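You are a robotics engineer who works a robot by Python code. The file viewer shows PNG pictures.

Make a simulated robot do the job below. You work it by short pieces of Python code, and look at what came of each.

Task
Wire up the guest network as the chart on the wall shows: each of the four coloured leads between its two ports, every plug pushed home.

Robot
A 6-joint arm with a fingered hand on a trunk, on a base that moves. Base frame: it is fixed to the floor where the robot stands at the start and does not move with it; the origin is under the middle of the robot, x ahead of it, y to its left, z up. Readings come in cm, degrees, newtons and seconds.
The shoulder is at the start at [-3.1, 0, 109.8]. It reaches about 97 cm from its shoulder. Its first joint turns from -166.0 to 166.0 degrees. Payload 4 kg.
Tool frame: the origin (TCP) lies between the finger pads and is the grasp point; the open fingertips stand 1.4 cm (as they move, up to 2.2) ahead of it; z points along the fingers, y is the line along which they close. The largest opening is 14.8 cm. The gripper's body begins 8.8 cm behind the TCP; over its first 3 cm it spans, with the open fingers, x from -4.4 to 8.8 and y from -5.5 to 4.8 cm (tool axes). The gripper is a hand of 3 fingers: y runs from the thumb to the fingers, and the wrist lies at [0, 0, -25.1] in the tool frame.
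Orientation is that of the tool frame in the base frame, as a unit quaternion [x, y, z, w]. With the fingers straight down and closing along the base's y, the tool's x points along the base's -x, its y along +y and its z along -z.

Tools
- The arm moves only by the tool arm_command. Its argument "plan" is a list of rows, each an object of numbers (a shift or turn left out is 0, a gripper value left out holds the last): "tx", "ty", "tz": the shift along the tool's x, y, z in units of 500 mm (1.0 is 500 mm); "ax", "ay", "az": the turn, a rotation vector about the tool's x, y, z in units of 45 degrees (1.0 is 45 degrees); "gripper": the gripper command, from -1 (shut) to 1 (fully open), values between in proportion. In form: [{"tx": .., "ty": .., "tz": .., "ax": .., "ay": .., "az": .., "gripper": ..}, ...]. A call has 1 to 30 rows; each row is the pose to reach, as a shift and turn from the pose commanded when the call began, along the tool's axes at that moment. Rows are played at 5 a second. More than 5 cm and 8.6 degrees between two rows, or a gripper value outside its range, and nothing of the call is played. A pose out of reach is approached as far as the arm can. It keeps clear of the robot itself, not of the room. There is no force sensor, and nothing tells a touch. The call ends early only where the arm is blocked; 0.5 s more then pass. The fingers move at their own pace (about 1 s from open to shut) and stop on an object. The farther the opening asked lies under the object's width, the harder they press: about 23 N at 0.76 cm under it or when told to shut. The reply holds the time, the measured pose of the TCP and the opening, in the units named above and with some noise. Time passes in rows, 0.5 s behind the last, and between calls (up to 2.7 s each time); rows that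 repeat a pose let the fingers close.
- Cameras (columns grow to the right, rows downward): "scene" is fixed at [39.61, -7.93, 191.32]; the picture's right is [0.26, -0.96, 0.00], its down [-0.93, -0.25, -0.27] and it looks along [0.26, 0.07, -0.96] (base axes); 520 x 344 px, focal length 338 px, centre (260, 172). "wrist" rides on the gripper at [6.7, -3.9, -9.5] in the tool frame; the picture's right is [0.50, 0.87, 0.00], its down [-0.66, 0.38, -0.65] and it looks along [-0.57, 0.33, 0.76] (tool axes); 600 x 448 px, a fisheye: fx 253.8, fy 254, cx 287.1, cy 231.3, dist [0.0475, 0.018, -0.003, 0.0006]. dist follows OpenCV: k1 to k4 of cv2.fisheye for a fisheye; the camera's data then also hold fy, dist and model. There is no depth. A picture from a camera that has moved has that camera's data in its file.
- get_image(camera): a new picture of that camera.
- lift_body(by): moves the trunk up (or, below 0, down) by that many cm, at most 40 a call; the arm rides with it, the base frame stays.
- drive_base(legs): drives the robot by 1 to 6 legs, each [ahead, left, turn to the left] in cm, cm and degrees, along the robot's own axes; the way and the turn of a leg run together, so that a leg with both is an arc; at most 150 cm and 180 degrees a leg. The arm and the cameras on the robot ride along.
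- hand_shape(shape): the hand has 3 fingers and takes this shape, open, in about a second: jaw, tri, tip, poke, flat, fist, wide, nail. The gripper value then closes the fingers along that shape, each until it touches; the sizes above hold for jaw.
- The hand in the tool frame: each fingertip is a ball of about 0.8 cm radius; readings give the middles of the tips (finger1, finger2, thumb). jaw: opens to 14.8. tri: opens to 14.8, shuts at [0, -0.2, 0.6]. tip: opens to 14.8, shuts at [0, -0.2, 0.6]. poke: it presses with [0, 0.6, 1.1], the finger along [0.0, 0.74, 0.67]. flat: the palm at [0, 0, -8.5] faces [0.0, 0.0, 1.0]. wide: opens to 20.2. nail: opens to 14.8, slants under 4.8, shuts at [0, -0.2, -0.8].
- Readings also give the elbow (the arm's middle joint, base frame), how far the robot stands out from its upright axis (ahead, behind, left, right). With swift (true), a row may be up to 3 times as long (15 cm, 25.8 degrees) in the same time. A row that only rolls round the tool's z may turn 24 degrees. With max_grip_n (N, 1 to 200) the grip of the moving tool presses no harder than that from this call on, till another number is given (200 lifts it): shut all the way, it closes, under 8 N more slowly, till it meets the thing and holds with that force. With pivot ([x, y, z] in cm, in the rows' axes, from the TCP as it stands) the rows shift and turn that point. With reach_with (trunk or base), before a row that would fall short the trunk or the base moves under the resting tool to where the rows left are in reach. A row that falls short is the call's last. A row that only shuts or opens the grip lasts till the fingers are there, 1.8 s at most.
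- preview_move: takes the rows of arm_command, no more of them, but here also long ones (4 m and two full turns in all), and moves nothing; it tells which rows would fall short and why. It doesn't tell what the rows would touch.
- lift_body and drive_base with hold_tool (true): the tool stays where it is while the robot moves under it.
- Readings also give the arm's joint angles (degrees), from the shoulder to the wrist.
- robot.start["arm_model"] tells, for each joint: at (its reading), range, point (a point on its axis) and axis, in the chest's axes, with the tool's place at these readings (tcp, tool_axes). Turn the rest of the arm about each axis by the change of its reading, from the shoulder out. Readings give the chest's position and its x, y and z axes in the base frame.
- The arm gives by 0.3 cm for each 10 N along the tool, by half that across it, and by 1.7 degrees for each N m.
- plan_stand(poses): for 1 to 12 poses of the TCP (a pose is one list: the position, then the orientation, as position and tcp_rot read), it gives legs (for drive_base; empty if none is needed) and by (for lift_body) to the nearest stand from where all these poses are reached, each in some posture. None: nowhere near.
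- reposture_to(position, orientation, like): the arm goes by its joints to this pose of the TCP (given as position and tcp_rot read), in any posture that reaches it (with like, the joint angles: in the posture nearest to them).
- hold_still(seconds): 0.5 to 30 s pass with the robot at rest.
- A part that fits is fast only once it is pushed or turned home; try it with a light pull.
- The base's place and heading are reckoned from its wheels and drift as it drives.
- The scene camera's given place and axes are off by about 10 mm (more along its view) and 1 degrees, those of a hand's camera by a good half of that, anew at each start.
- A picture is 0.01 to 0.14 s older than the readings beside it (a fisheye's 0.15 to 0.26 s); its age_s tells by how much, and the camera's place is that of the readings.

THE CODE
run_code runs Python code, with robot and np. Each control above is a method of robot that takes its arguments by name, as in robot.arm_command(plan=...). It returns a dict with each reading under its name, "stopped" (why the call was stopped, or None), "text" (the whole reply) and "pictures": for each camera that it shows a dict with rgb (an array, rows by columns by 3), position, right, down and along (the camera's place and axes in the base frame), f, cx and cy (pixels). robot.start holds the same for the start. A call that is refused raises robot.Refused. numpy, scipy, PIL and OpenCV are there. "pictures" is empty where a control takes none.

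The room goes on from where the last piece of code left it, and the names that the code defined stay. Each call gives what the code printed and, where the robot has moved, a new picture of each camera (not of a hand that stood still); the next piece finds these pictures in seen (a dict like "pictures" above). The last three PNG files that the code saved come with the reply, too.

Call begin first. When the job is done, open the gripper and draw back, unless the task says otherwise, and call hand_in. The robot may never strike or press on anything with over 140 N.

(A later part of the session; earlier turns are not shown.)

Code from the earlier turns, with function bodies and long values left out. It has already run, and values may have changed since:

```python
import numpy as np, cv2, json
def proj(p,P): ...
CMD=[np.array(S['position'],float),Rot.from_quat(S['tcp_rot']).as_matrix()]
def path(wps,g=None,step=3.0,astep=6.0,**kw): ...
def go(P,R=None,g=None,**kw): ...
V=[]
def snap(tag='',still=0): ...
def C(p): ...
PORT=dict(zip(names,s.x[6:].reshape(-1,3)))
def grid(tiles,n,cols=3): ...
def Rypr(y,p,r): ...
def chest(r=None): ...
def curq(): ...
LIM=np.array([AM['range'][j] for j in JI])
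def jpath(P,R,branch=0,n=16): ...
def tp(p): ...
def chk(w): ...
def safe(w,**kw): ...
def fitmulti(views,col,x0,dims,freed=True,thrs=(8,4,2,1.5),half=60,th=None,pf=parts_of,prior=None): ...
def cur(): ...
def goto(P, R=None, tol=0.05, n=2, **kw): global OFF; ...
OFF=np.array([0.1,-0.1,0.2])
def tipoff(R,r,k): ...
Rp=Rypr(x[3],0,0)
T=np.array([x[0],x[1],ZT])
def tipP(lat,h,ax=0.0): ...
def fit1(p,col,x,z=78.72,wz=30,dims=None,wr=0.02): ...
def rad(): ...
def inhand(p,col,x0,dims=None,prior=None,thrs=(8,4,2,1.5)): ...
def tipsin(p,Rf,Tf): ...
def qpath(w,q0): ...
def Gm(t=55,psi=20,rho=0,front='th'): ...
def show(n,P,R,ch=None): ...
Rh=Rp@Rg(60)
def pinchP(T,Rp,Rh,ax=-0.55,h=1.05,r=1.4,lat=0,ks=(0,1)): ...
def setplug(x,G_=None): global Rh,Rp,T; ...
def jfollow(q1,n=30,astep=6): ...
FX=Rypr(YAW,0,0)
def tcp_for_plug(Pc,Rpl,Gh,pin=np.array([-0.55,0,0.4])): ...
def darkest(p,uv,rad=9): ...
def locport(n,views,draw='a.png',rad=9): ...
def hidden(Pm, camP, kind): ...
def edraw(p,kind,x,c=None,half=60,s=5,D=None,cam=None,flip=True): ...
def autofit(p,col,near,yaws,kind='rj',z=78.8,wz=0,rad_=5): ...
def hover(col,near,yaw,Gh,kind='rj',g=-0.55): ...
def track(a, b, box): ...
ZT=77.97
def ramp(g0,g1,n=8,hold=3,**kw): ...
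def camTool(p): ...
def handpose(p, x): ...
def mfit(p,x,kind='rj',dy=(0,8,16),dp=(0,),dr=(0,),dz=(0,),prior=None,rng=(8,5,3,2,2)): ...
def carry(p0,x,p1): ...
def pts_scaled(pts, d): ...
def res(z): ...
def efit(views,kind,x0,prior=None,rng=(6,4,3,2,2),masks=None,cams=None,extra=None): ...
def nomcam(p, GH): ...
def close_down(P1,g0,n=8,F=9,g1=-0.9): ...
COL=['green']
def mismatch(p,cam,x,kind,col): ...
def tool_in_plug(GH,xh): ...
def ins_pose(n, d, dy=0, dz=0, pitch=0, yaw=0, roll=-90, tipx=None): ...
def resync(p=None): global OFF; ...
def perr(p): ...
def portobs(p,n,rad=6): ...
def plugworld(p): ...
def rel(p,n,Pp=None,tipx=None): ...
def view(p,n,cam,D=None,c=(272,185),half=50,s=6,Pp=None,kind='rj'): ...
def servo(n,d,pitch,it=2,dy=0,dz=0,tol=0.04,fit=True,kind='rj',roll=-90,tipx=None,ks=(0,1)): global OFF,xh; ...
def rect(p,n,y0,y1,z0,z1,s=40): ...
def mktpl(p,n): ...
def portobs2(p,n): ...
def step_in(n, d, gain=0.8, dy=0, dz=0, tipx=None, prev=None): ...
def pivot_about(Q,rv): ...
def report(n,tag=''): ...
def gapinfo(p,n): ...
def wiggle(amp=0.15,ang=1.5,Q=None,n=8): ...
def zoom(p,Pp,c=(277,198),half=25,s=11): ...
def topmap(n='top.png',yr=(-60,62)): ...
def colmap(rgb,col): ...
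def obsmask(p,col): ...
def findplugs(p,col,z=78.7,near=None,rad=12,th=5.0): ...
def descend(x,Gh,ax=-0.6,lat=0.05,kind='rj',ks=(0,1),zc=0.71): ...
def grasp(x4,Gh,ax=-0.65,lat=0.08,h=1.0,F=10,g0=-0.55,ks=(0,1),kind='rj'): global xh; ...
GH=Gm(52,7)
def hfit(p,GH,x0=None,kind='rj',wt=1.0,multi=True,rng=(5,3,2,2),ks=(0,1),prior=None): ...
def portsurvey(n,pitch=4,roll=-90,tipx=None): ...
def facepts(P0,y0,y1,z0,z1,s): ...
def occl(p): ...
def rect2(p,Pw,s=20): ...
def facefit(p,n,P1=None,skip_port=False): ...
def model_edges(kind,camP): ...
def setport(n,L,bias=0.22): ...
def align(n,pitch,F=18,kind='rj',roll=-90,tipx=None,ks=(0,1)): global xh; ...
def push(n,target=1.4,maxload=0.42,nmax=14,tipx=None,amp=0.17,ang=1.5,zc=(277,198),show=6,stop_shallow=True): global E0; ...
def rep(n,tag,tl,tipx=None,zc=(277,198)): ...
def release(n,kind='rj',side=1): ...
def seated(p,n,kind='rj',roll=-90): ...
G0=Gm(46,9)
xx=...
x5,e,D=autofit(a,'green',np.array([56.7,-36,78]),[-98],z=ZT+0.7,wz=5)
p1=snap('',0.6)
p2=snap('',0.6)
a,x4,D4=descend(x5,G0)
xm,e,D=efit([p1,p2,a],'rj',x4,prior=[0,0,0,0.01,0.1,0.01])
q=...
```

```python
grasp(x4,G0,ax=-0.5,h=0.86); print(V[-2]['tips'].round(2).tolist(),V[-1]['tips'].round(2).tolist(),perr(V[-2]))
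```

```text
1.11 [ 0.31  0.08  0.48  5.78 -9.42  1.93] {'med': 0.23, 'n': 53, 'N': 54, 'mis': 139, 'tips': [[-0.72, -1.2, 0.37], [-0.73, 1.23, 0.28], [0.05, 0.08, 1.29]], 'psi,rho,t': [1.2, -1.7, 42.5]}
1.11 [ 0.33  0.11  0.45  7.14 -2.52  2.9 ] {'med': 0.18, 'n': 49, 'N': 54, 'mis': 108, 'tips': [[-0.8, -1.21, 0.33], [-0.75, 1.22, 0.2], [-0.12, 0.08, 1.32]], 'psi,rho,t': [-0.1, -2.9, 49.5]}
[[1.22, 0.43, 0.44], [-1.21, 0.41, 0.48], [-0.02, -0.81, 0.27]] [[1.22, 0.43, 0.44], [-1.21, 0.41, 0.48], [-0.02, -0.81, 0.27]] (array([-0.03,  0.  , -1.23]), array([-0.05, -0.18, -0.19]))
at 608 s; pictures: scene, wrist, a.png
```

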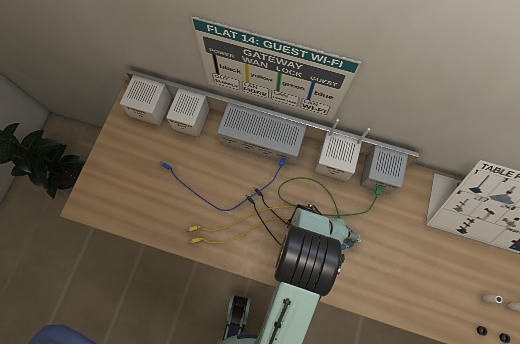

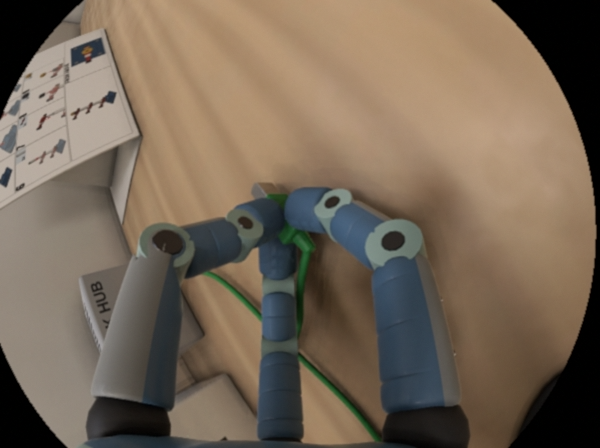

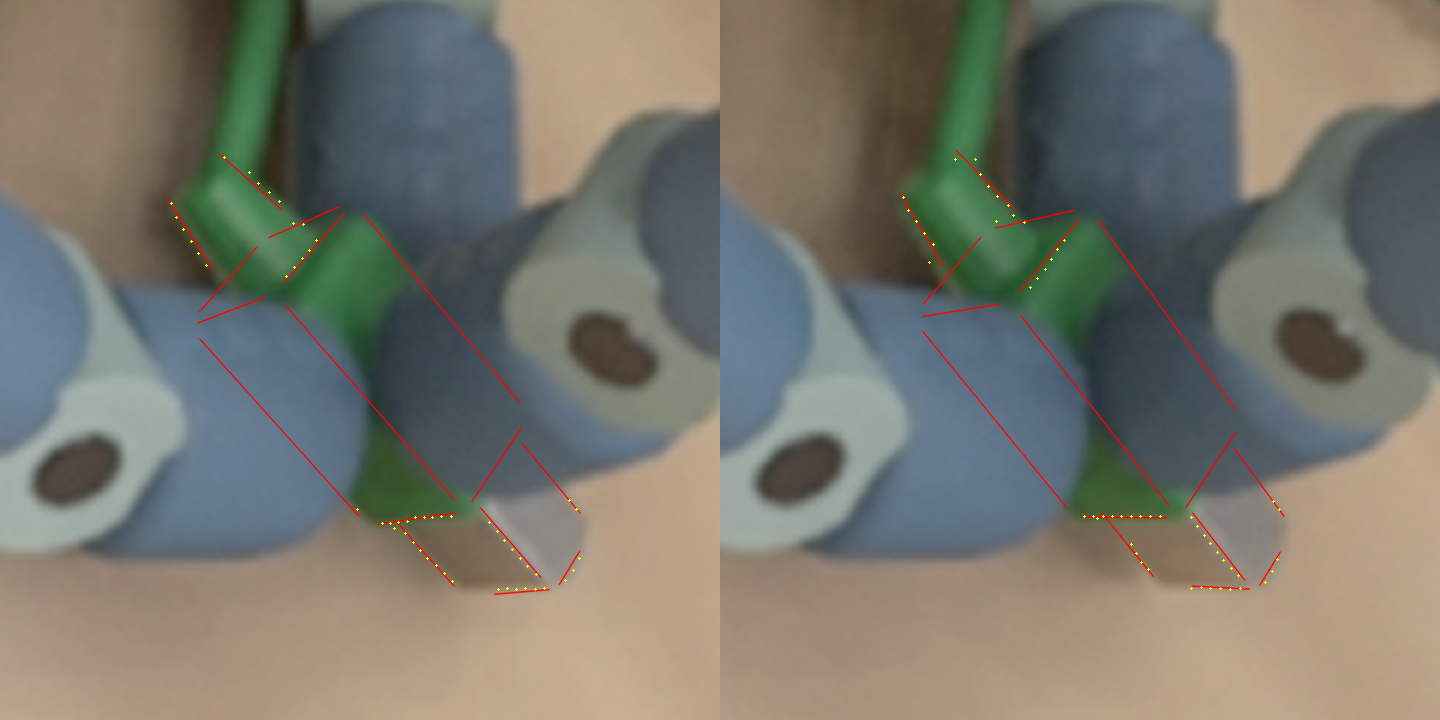

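```python
n='LOCK'
xh=np.array([0.32,0.1,0.46,6.4,-4,2.4])
o,Gt=tool_in_plug(GH,xh)
P,R=ins_pose(n,6,0,4,pitch=5); show('end',P,R)
P1=CMD[0]+[0,0,7]
w=[(P1,CMD[1]),([58,-25,89],Rypr(-55,0,-35)@Gt),([62,-10,89.5],Rypr(-15,2,-75)@Gt),(P-OFF,R)]
print(chk([(np.array(a_,float),b_) for a_,b_ in w]))
safe(w,step=2,astep=5); resync(snap('',0.7))
q=snap('',0.3); xx,e,D,cam=hfit(q,GH,xh); print(xx,e,q['tips'].round(2).tolist())
topmap()
```

```text
end [-38  62  94  82 -90  66] ok | [ -38   62   94  -98   90 -114] ok
True
Traceback (most recent call last):
  File "code95", line 9, in <module>
    q=snap('',0.3); xx,e,D,cam=hfit(q,GH,xh); print(xx,e,q['tips'].round(2).tolist())
  File "code8", line 4, in snap
    if still: upd(robot.hold_still(seconds=still))
                  ~~~~~~~~~~~~~~~~^^^^^^^^^^^^^^^
Refused: 0.3 is not a number from 0.5 to 30
at 616 s; pictures: scene, wrist
```

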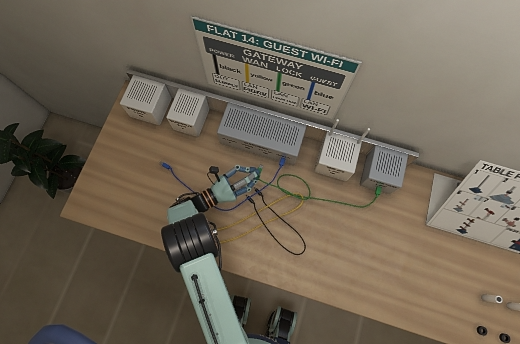

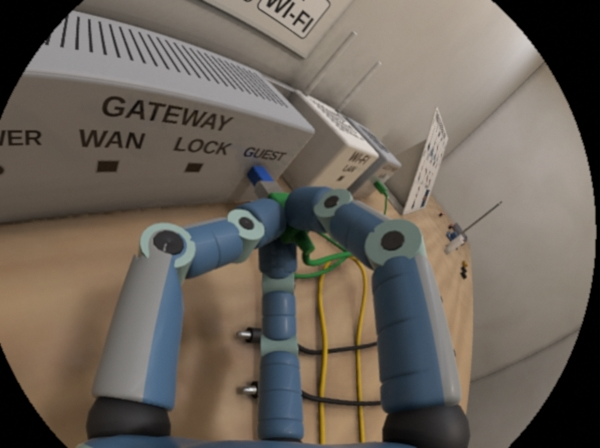

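```python
xx,e,D,cam=hfit(V[-1],GH,xh); print(xx,e,V[-1]['tips'].round(2).tolist())
L=portsurvey(n,pitch=5)
XS=np.array([hfit(q,GH,xh)[0] for q in L]); print(XS.round(2)); xh=np.median(XS,0)
print(PORT[n]); setport(n,L)
print(hfit(L[-1],GH,xh)[1])
```

```text
[ 0.37  0.09  0.33  5.22  0.35 -1.66] {'med': 0.27, 'n': 50, 'N': 56, 'mis': 132, 'tips': [[-0.61, -1.19, 0.35], [-0.84, 1.19, 0.38], [-0.25, -0.01, 1.28]], 'psi,rho,t': [1.8, 1.6, 52.4]} [[1.18, 0.28, 0.58], [-1.21, 0.41, 0.48], [-0.02, -0.67, 0.34]]
[[ 0.35  0.09  0.32  4.04 -1.45 -0.25]
 [ 0.44  0.17  0.26  7.3   2.33  1.37]
 [ 0.45  0.16  0.29  7.13  1.54  0.93]
 [ 0.42  0.14  0.33  7.02  2.1  -0.89]
 [ 0.38  0.13  0.33  3.9  -1.58  2.02]
 [ 0.43  0.16  0.32  7.53  2.89  1.65]]
[77.71 -1.78 82.97]
LOCK mean [77.83 -1.86 82.99] sd [0.09 0.03 0.04]
{'med': 0.26, 'n': 50, 'N': 54, 'mis': 129, 'tips': [[-0.74, -1.2, 0.39], [-0.77, 1.21, 0.33], [-0.38, 0.02, 1.27]], 'psi,rho,t': [-0.5, -1.6, 54.9]}
at 625 s; pictures: scene, wrist
```

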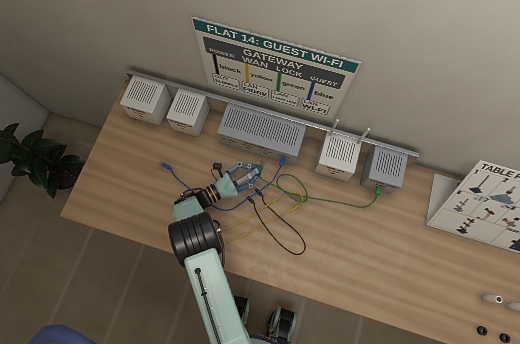

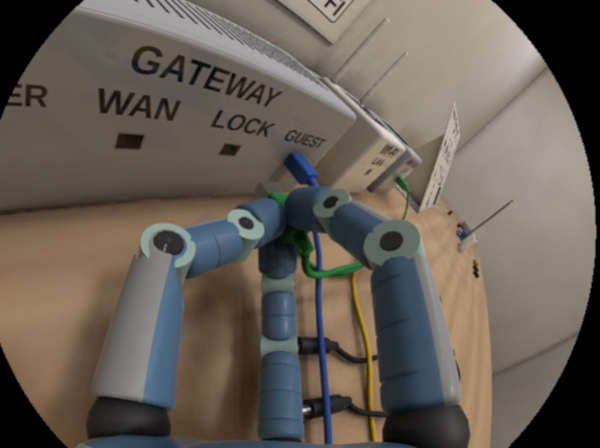

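```python
align(n,4.5)
print([ (FX.T@(tp(q)[0]-q['cP']-OFF)).round(2) for q in V[-4:]], V[-1]['tips'].round(2).tolist())
```

```text
[0.38 0.17 0.27 6.88 2.09 0.72] {'med': 0.25, 'n': 49, 'N': 56, 'mis': 162, 'tips': [[-0.77, -1.18, 0.48], [-0.73, 1.18, 0.42], [-0.4, -0.04, 1.35]], 'psi,rho,t': [0.1, -0.7, 54.1]}
d 2.2 tip [-2.21  0.09 -0.13] ang [ -0.27   5.08 -89.43] [-0.0, -1.7, 54.5] 54 171
d 2.2 tip [-2.23 -0.01 -0.03] ang [ -0.4    5.11 -89.37] [0.0, -1.5, 54.5] 56 181
d 1.2 tip [-1.38 -0.08  0.05] ang [ -0.39   5.01 -90.01] [-0.2, -1.0, 55.1] 57 101
d 1.2 tip [-1.24 -0.    0.07] ang [ -0.56   5.06 -90.3 ] [-0.2, -0.9, 55.0] 58 100
LOCK mean [77.86 -1.84 82.98] sd [0.03 0.02 0.05]
xh [0.4  0.17 0.24 7.16 2.8  1.31] [0.01 0.   0.02 0.08 0.23 0.29]
d 0.5 tip [-0.45 -0.03 -0.05] ang [ -0.49   4.95 -90.  ] perr [ 0.02 -0.01  0.07] [ 0.08  0.26 -0.09] 0.95
d 0.25 tip [-0.22 -0.01 -0.05] ang [ -0.38   5.11 -90.  ] perr [-0.02 -0.05  0.02] [0.09 0.42 0.02] 0.93
[array([-0.03,  0.09, -0.01]), array([0.  , 0.04, 0.18]), array([ 0.02, -0.01,  0.07]), array([-0.01, -0.06,  0.02])] [[1.13, 0.3, 0.47], [-1.25, 0.41, 0.55], [0.04, -0.51, 0.29]]
at 633 s; pictures: scene, wrist, a.png
```

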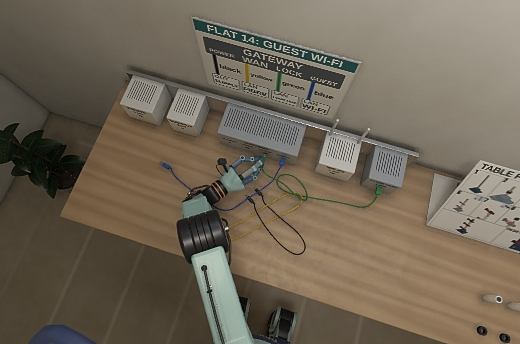

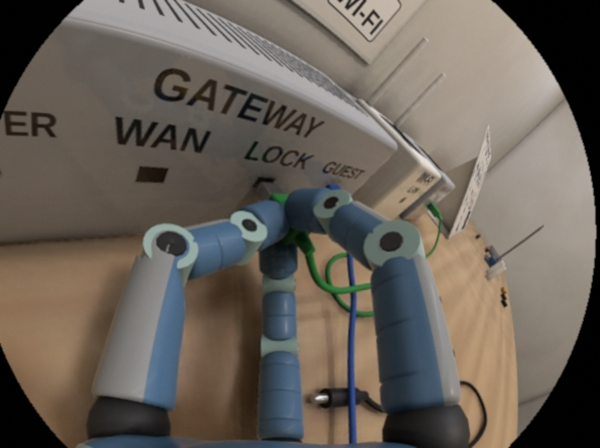

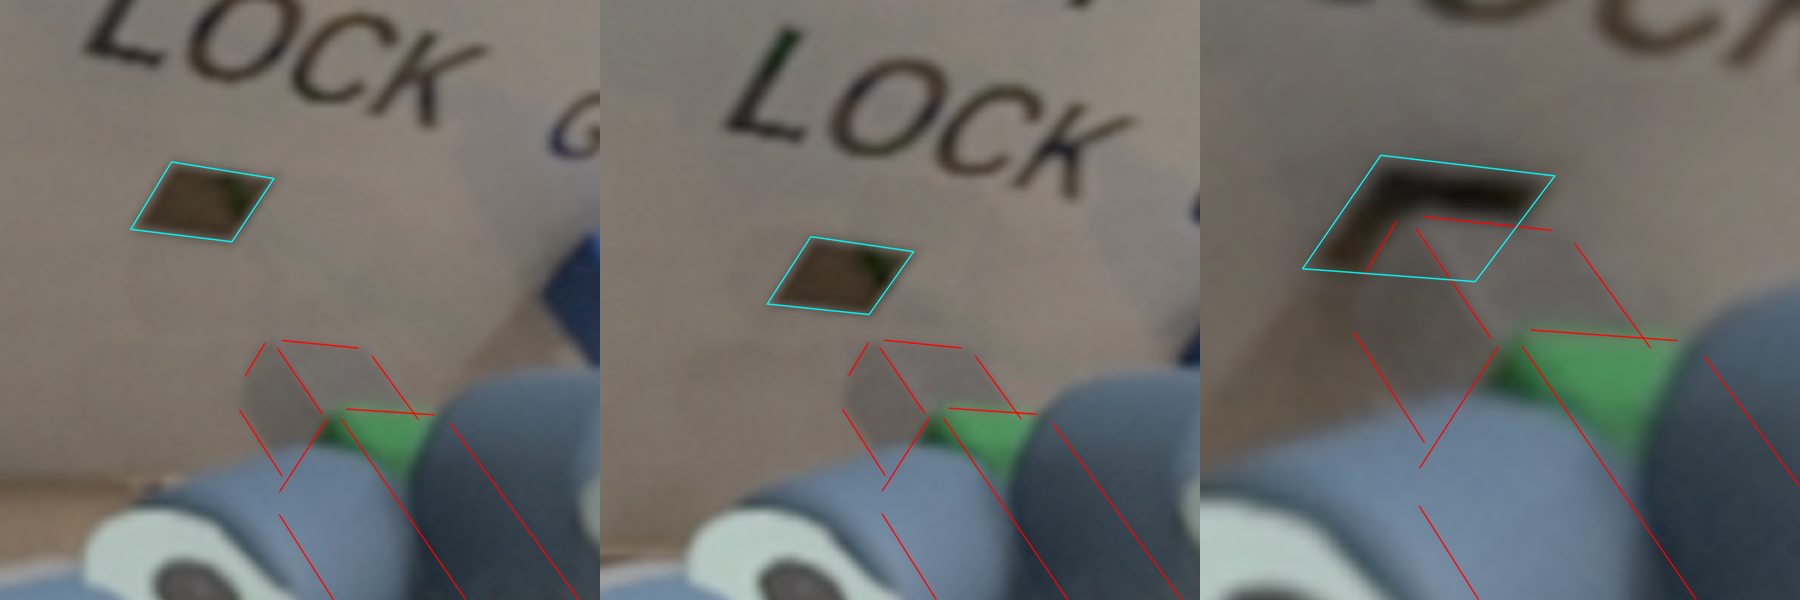

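```python
E0=np.mean([FX.T@(tp(q)[0]-q['cP']-OFF) for q in V[-4:]],0)
push(n)
print(V[-1]['tips'].round(2).tolist(), perr(V[-1]))
```

```text
0 push tip [-0.07 -0.   -0.02] err [-0.03 -0.   -0.08] 0.92
1 push tip [0.14 0.   0.02] err [ 0.01 -0.08  0.09] 0.92
2 push tip [ 0.3  -0.01 -0.01] err [-0.08  0.07 -0.19] 0.91
3 push tip [0.41 0.19 0.04] err [-0.11  0.21 -0.02] 0.9
4 push tip [0.58 0.1  0.  ] err [-0.11  0.23 -0.16] 0.9
5 push tip [ 0.72  0.18 -0.07] err [-0.23  0.23 -0.17] 0.9
6 wig tip [ 0.89  0.09 -0.06] err [-0.21  0.23 -0.15] 0.88
7 push tip [ 0.95  0.1  -0.07] err [-0.36  0.25 -0.11] 0.89
8 wig tip [ 1.09  0.07 -0.14] err [-0.47  0.34 -0.27] 0.89
9 wig tip [ 1.1   0.1  -0.12] err [-0.4   0.35 -0.16] 0.87
10 wig tip [ 1.36 -0.05 -0.18] err [-0.39  0.24 -0.27] 0.89
11 wig tip [ 1.5  -0.05 -0.13] err [-0.43  0.3  -0.17] 0.87
[[1.06, 0.29, 0.42], [-1.27, 0.4, 0.37], [-0.02, -0.62, 0.2]] (array([-0.42,  0.34, -0.1 ]), array([-0.04,  0.41, -0.25]))
at 668 s; pictures: scene, wrist, a.png
```

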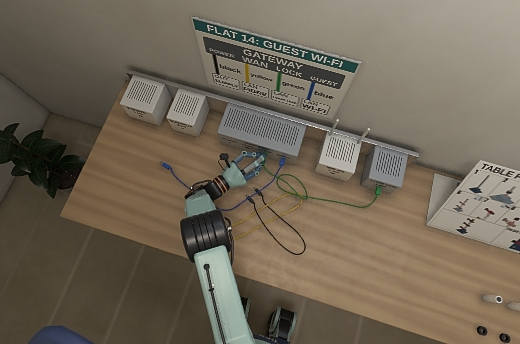

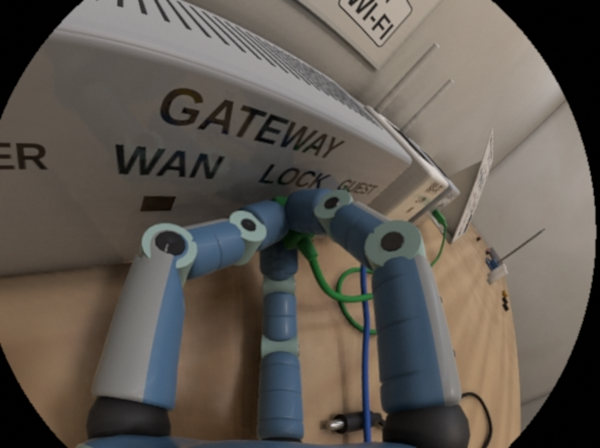

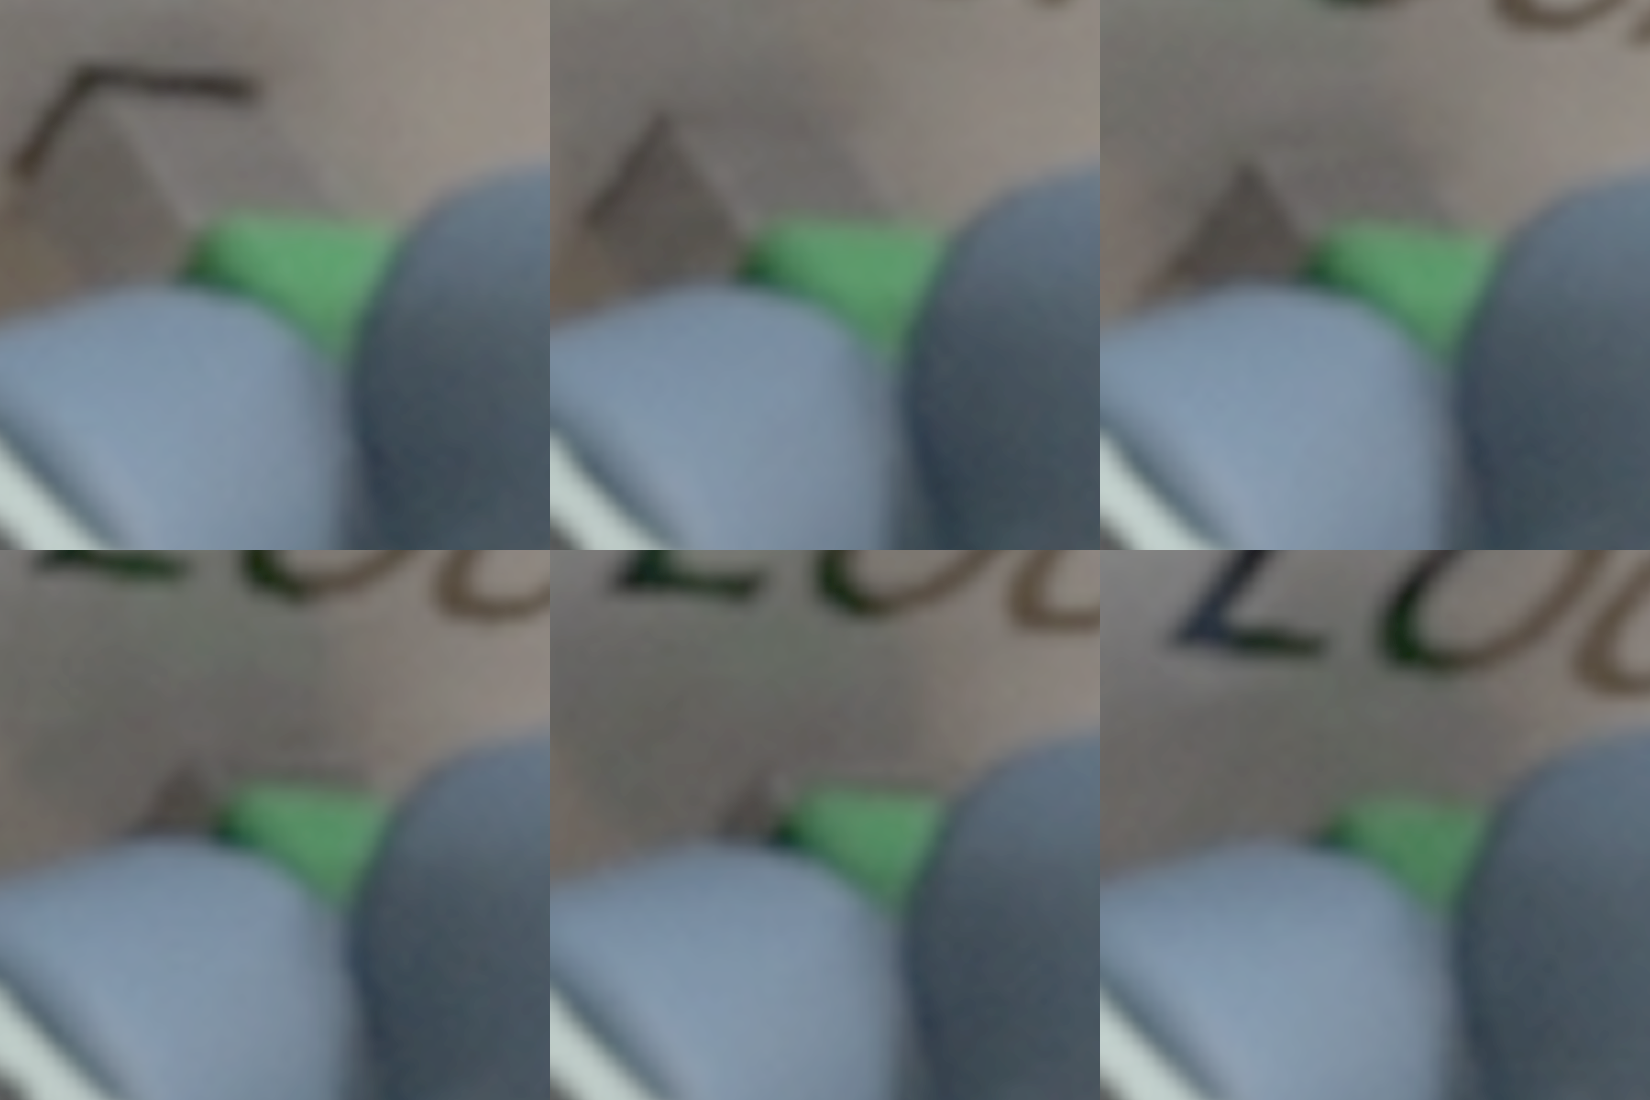

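```python
go(CMD[0]+FX@[0.25,-0.05,0],step=0.1); wiggle(0.1,0)
a,b=release(n)
grid([*seated(a,n),*seated(b,n)],'a.png',2)
```

```text
before tip [ 1.64 -0.1  -0.21] err [-0.6   0.26 -0.21] 0.87
LOCK body front rel. port [-0.02 -0.02  0.02] angles [ 0.49  1.5  -0.96] 73 0.2 0.89
LOCK body front rel. port [ 0.01 -0.01  0.01] angles [ 1.86  1.21 -0.34] 84 0.23 0.92
at 679 s; pictures: scene, wrist, a.png
```

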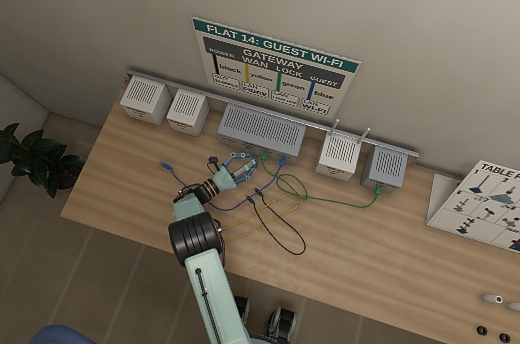

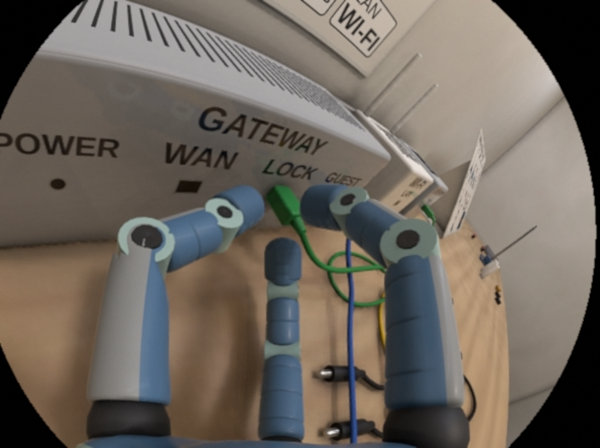

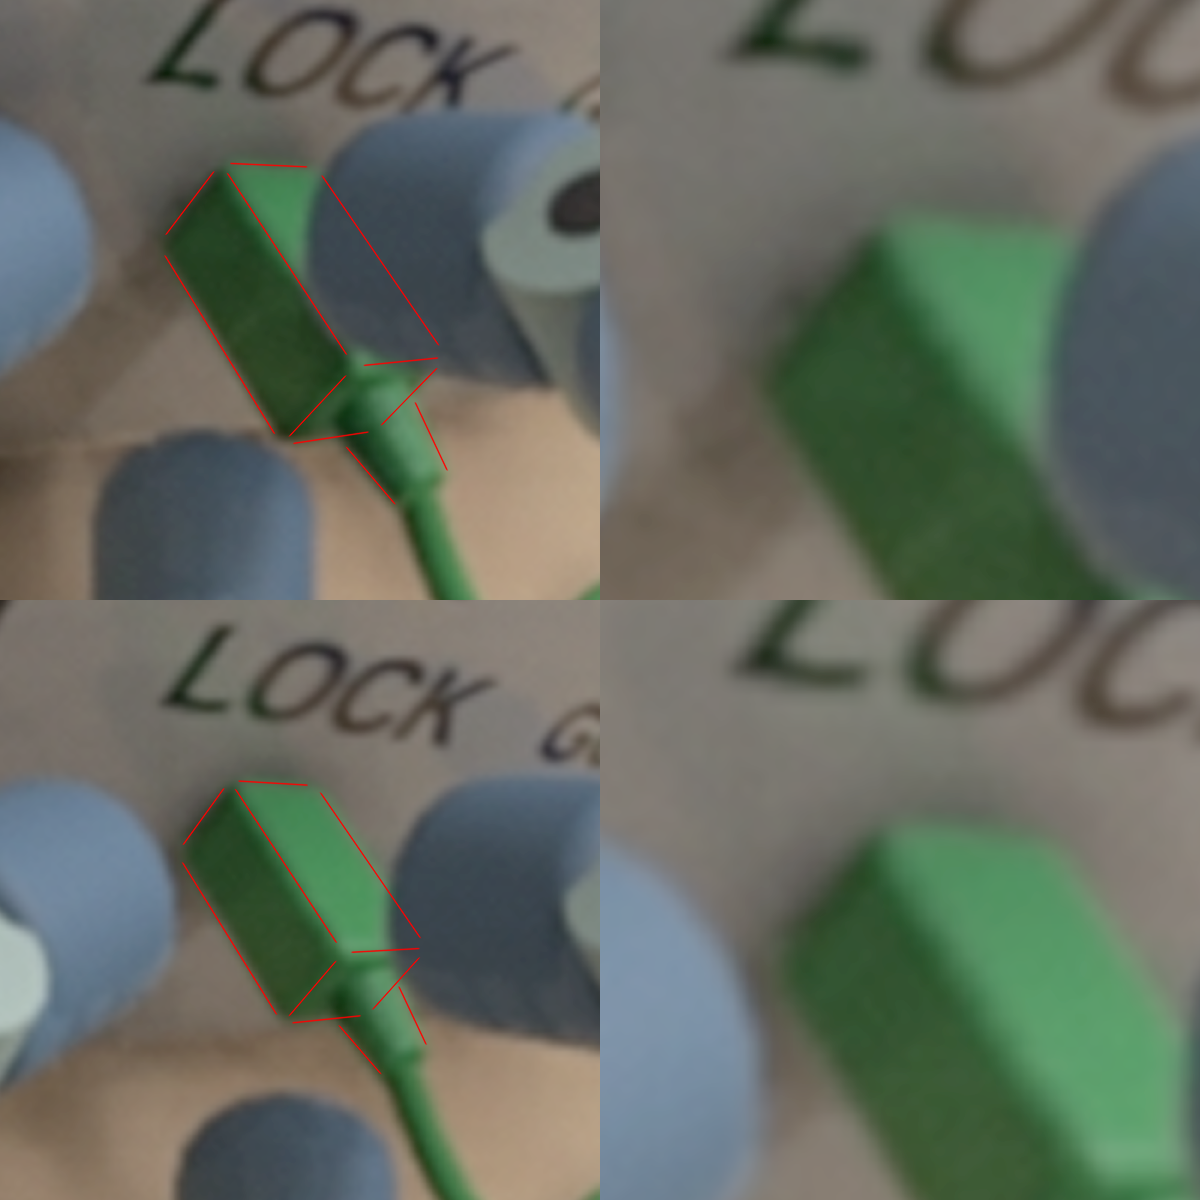

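```python
go(CMD[0]+[-1.5,1.5,1.5],step=0.6); go(CMD[0]+[-1,1,8],step=1.5)
print(CMD[0],curq())
print(LIM)
R=Rypr(-60,0,0)@G0
safe([([60,-5,98],Rypr(-30,0,-45)@G0),([50,-40,100],R)],step=3,astep=7); resync(snap('',0.7)); topmap()
```

```text
[71.17  4.22 94.13] [ -40.8   53.8   94.1 -101.3   87.4 -120. ]
[[-164.  164.]
 [ -84.  118.]
 [   2.  147.]
 [-164.  164.]
 [-115.  115.]
 [-172.  172.]]
at 688 s; pictures: scene, wrist, top.png
```

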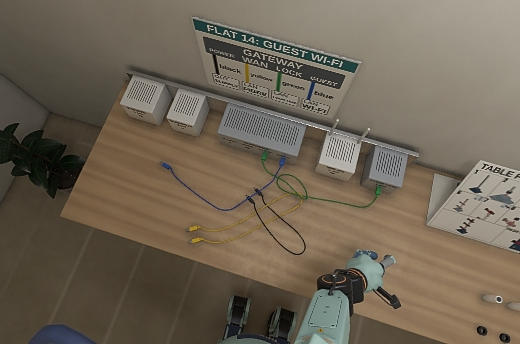

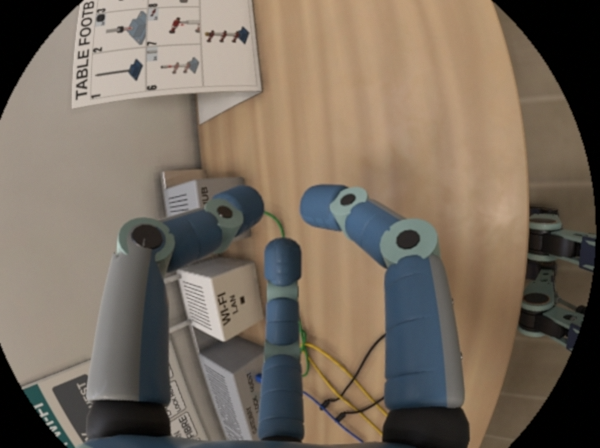

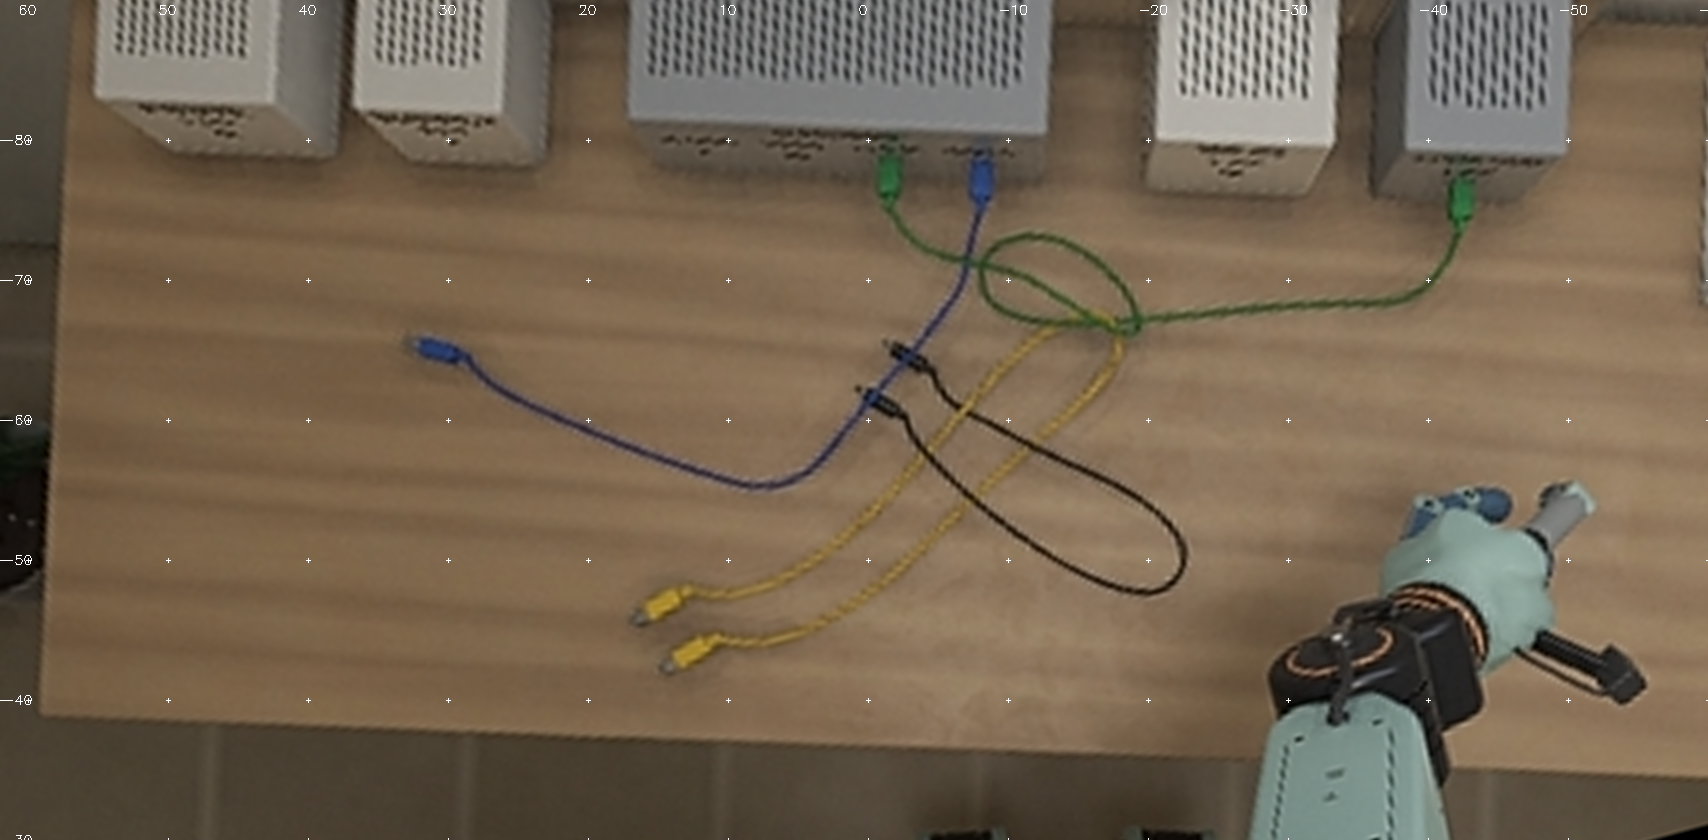

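```python
for nm,xx in [('blue',[65,31,0,78]),('y1',[46.7,14.7,0,117]),('y2',[43.3,12.7,0,117]),('k1',[64.8,-2.6,0,56]),('k2',[61.4,-0.9,0,56])]:
    setplug(xx,G0); show(nm,pinchP(T,Rp,Rh),Rh)
for n_ in ['WIFI','WAN','FIBRE','POWER','SUPPLY']:
    show(n_,*ins_pose(n_,0,pitch=5))
print(curq(),chest())
```

```text
blue [ -28   56   80 -104  -36 -125] ok | [-28  56  80  76  36  55] ok
y1 [ -18   46  106 -125  -53 -155] ok | [-18  46 106  55  53  25] ok
y2 [ -17   44  114 -122  -50 -161] ok | [-17  44 114  58  50  19] ok
k1 [   5   44  112  -86  -43 -158] ok | [  5  44 112  94  43  22] ok
k2 [   3   42  119  -78  -43 -165] ok | [  3  42 119 102  43  15] ok
WIFI [ -8  61 107  46 -86  83] ok | [  -8   61  107 -134   86  -97] ok
WAN [-39  71  76  76 -86  59] ok | [ -39   71   76 -104   86 -121] ok
FIBRE [-57  95  12  85 -72  19] NO | [ -57   95   12  -95   72 -161] NO
POWER [-43  77  62  80 -87  50] ok | [ -43   77   62 -100   87 -130] ok
SUPPLY [-52  98  12  85 -83  21] NO | [ -52   98   12  -95   83 -159] NO
[  22.9    0.2  144.1 -127.7   21.8  -27.5] (array([  9.1 , -15.33, 110.32]), array([[ 0.99,  0.  ,  0.15],
       [-0.  ,  1.  , -0.  ],
       [-0.15,  0.  ,  0.99]]))
at 688 s; pictures: none, as the robot has not moved
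```

```python
Gp=Gm(40,0)
def PP(xy,yaw,h,G_=Gp,r=1.3):
    Rp_=Rypr(yaw,0,0); Rh_=Rp_@G_; return pinchP(np.array([xy[0],xy[1],ZT]),Rp_,Rh_,ax=0,h=h,r=r),Rh_
for xy in[(64.5,-23),(73,-23)]: show('push',*PP(xy,-40,1))
P,R=PP((64.5,-23),-40,6)
safe([(P-OFF+[0,0,4],R),(P-OFF,R)],step=3,astep=6,g=-0.85); resync(snap('',0.7))
P,R=PP((64.5,-23),-40,1.6); p=goto(P,R,n=1,step=0.8); print(p['tips'].round(2).tolist()); print(tipsin(p,np.eye(3),np.array([0,0,ZT])))
```

```text
push [ -4  39 122  55 -33 166] ok | [  -4   39  122 -125   33  -14] ok
push [ -3  44 105  72 -28 145] ok | [  -3   44  105 -108   28  -35] ok
[[1.23, 0.7, 0.66], [-1.09, 0.71, 0.65], [0.05, -1.42, 0.63]]
[[ 63.71 -23.98   1.53]
 [ 65.19 -22.19   1.53]
 [ 65.7  -24.11   2.91]]
at 693 s; pictures: scene, wrist
```

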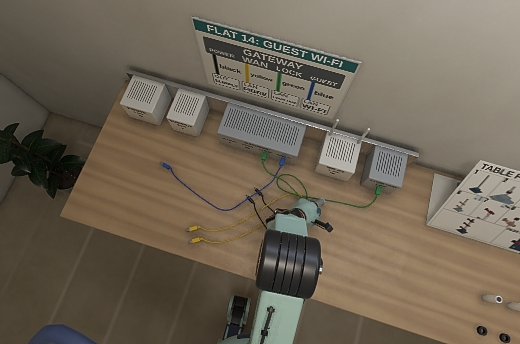

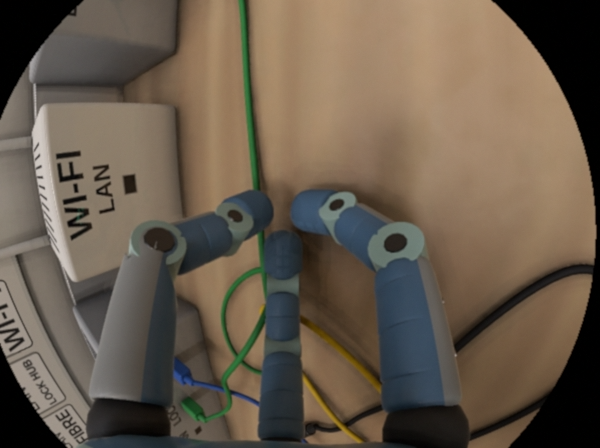

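```python
P,R=PP((64.5,-23),-40,0.93); go(P-OFF,R,step=0.3)
P,R=PP((72,-23),-40,0.93); go(P-OFF,R,step=0.5); a=snap('',0.5); print(perr(a),tipsin(a,np.eye(3),np.array([0,0,ZT])))
go(CMD[0]+[-1.5,0,0.3],step=0.5); go(CMD[0]+[-3,0,6],step=1.5); b=snap('',0.5)
grid([a['rgb'] if 'rgb' in a else C(a)['rgb']],'a.png',1)
```

```text
(array([-0.26,  0.12,  0.02]), array([0.09, 0.23, 0.03])) [[ 70.95 -23.82   0.87]
 [ 72.49 -21.96   0.95]
 [ 72.94 -23.95   2.25]]
at 700 s; pictures: scene, wrist, a.png
```

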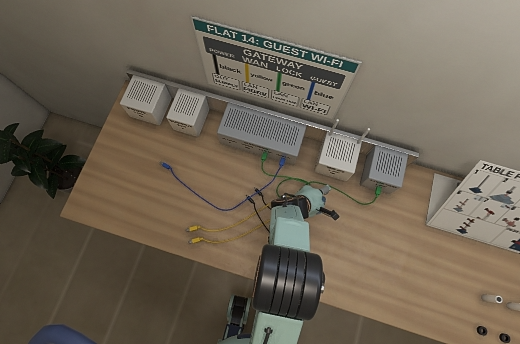

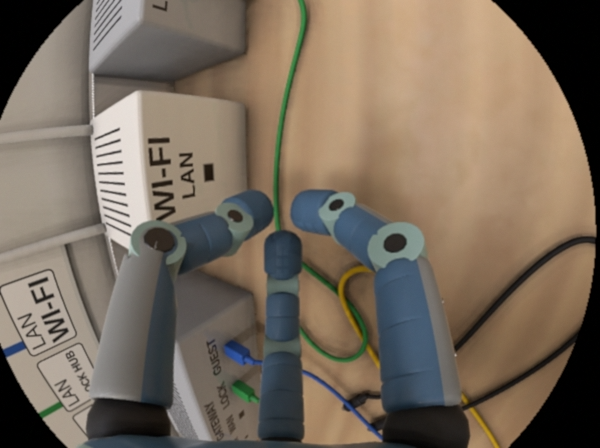

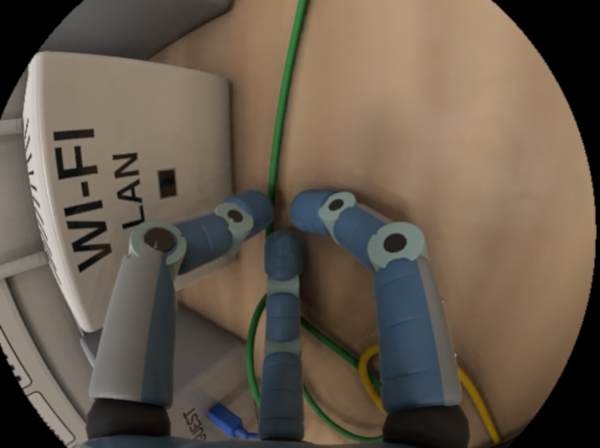

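```python
def jgo(P,R,branch,zmin=84,n=24,astep=5,dry=False):
    w,q=jpath(P,R,branch,n); Z=np.array([a for a,_ in w]); print('q',curq().round(),'->',q.round(),'min',Z.min(0).round(1),'max',Z.max(0).round(1))
    assert Z[:,2].min()>=zmin
    if dry: return w
    r=path(w,step=2.5,astep=astep); print(r['stopped'],curq().round()); return r
COL[0]='blue'
go(CMD[0]+[-5,0,10],step=2.5)
setplug([65,31,0,78],G0)
P=pinchP(T,Rp,Rh,h=16,lat=0,ax=-3)
jgo(P,Rh,0); resync(snap('',0.7))
```

```text
q [ -4.  13. 128. -91.  27. -52.] -> [ -27.   38.   87. -117.  -40. -109.] min [ 64.1 -20.9  94.3] max [72.4 28.1 95.8]
None [ -27.   38.   88. -117.  -40. -109.]
at 713 s; pictures: scene, wrist
```

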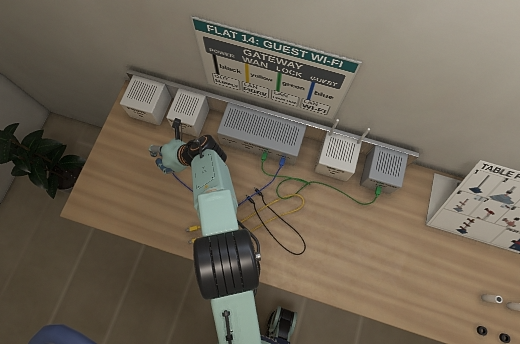

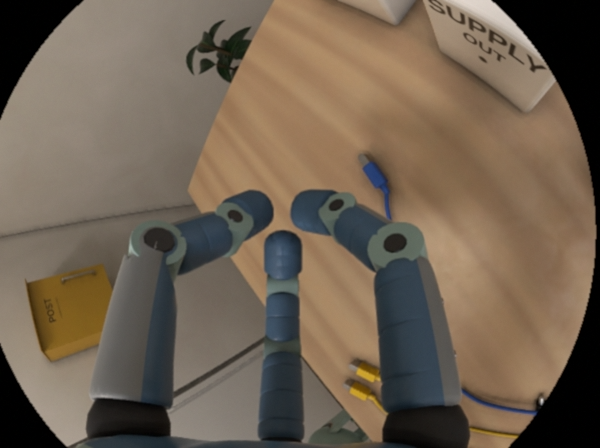

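```python
f=findplugs(V[-1],'blue',78.7,near=np.array([65,31,78.7]),rad=5); print(f)
p,x,D=hover('blue',f[0][0],78,G0)
a,x4,D4=descend(x,G0)
grid([edraw(p,'rj',x,tuple(np.round(proj(C(p),x[:3])).astype(int).ravel()),80,5,D[0]),edraw(a,'rj',x4,(285,200),80,5,D4[0])],'a.png',2)
```

```text
[(array([65.67, 30.81, 78.7 ]), np.float64(76.30171457978693), 56)]
hover [65.9  30.85 78.92 74.4  -1.27  0.75] {'med': 0.19, 'n': 134, 'N': 142, 'sd': array([0.04, 0.03, 0.06, 0.79, 1.01, 1.  ])}
down [65.87 30.78 78.9  73.21 -1.9   2.68] 124 0.2 offset [-0.07  0.01  0.93]
[[-0.54 -2.01  0.15]
 [-1.3   2.16  0.25]
 [ 1.63  0.48  2.93]]
at 719 s; pictures: scene, wrist, a.png
```

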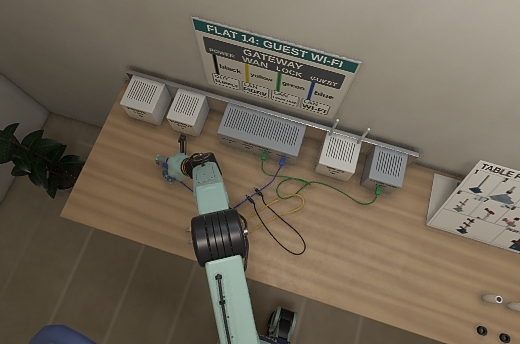

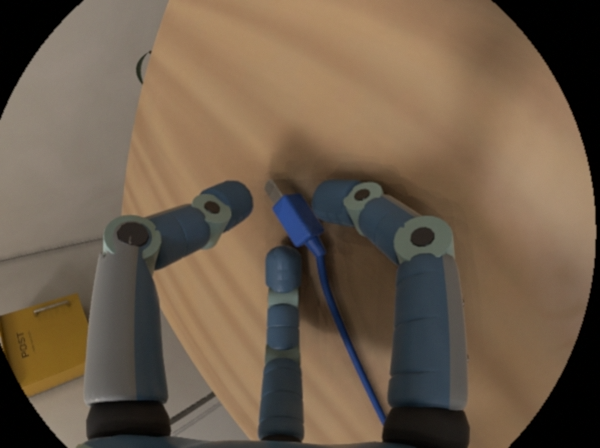

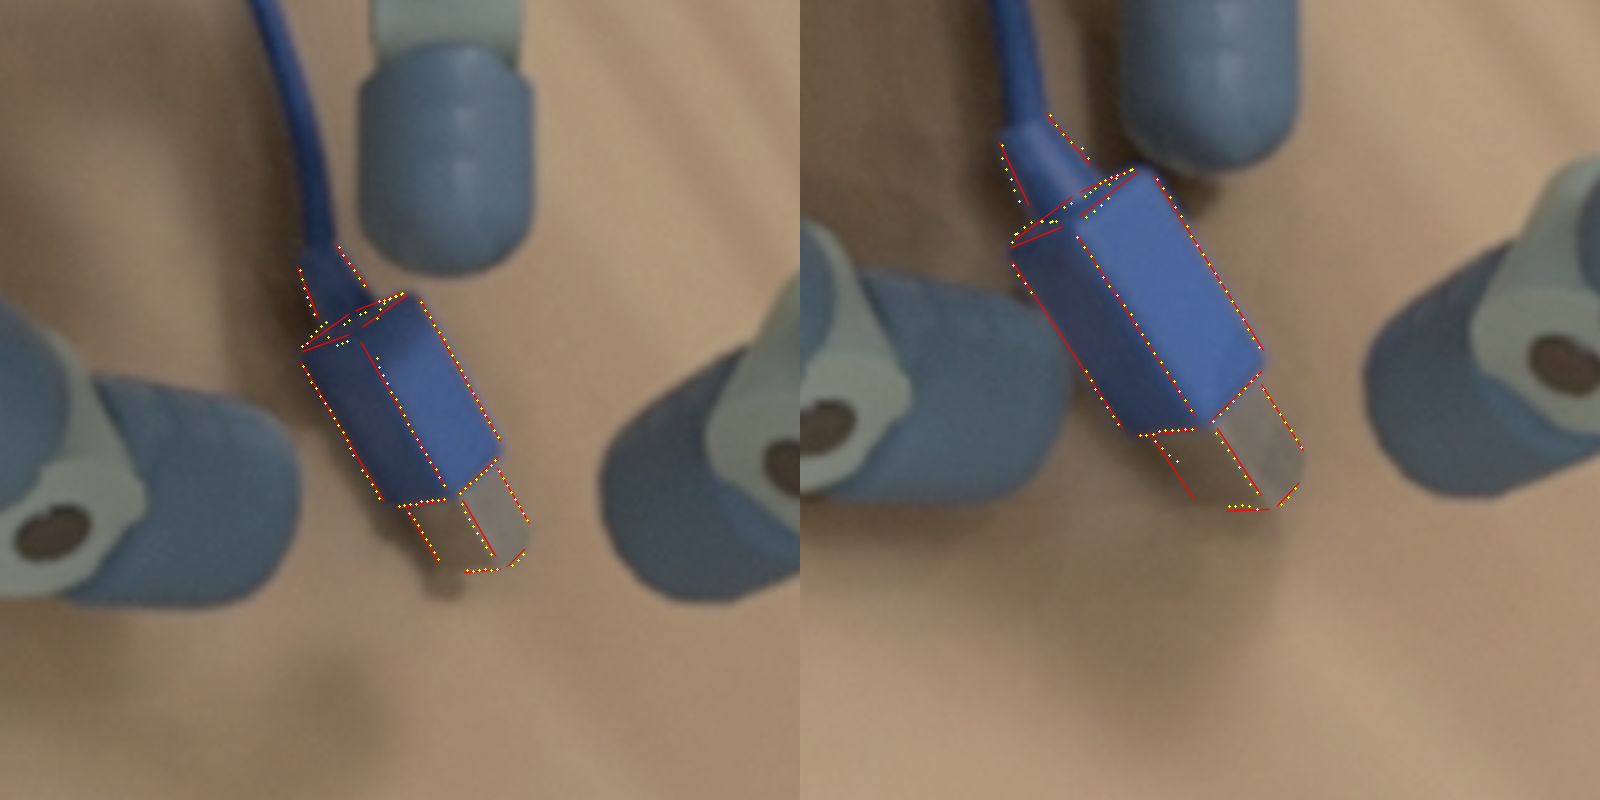

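```python
grasp(x4,G0,ax=-0.55,h=x4[2]-ZT+0.22); print(V[-2]['tips'].round(2).tolist(),V[-1]['tips'].round(2).tolist(),perr(V[-2]))
```

```text
1.5 [ 0.23  0.03  0.48  4.32 -3.8   0.16] {'med': 0.12, 'n': 55, 'N': 58, 'mis': 115, 'tips': [[-0.63, -1.16, 0.37], [-0.81, 1.17, 0.27], [-0.01, 0.07, 1.29]], 'psi,rho,t': [2.7, 0.0, 48.2]}
1.5 [ 0.28  0.1   0.38  3.49 -4.87  1.08] {'med': 0.17, 'n': 56, 'N': 58, 'mis': 113, 'tips': [[-0.71, -1.17, 0.37], [-0.84, 1.17, 0.36], [-0.03, 0.03, 1.39]], 'psi,rho,t': [3.5, -0.8, 47.1]}
[[1.19, 0.33, 0.36], [-1.14, 0.46, 0.37], [-0.01, -0.8, 0.25]] [[1.13, 0.47, 0.41], [-1.21, 0.45, 0.4], [-0.01, -0.8, 0.25]] (array([ 0.02,  0.08, -1.03]), array([-0.27,  0.13,  0.03]))
at 725 s; pictures: scene, wrist, a.png
```

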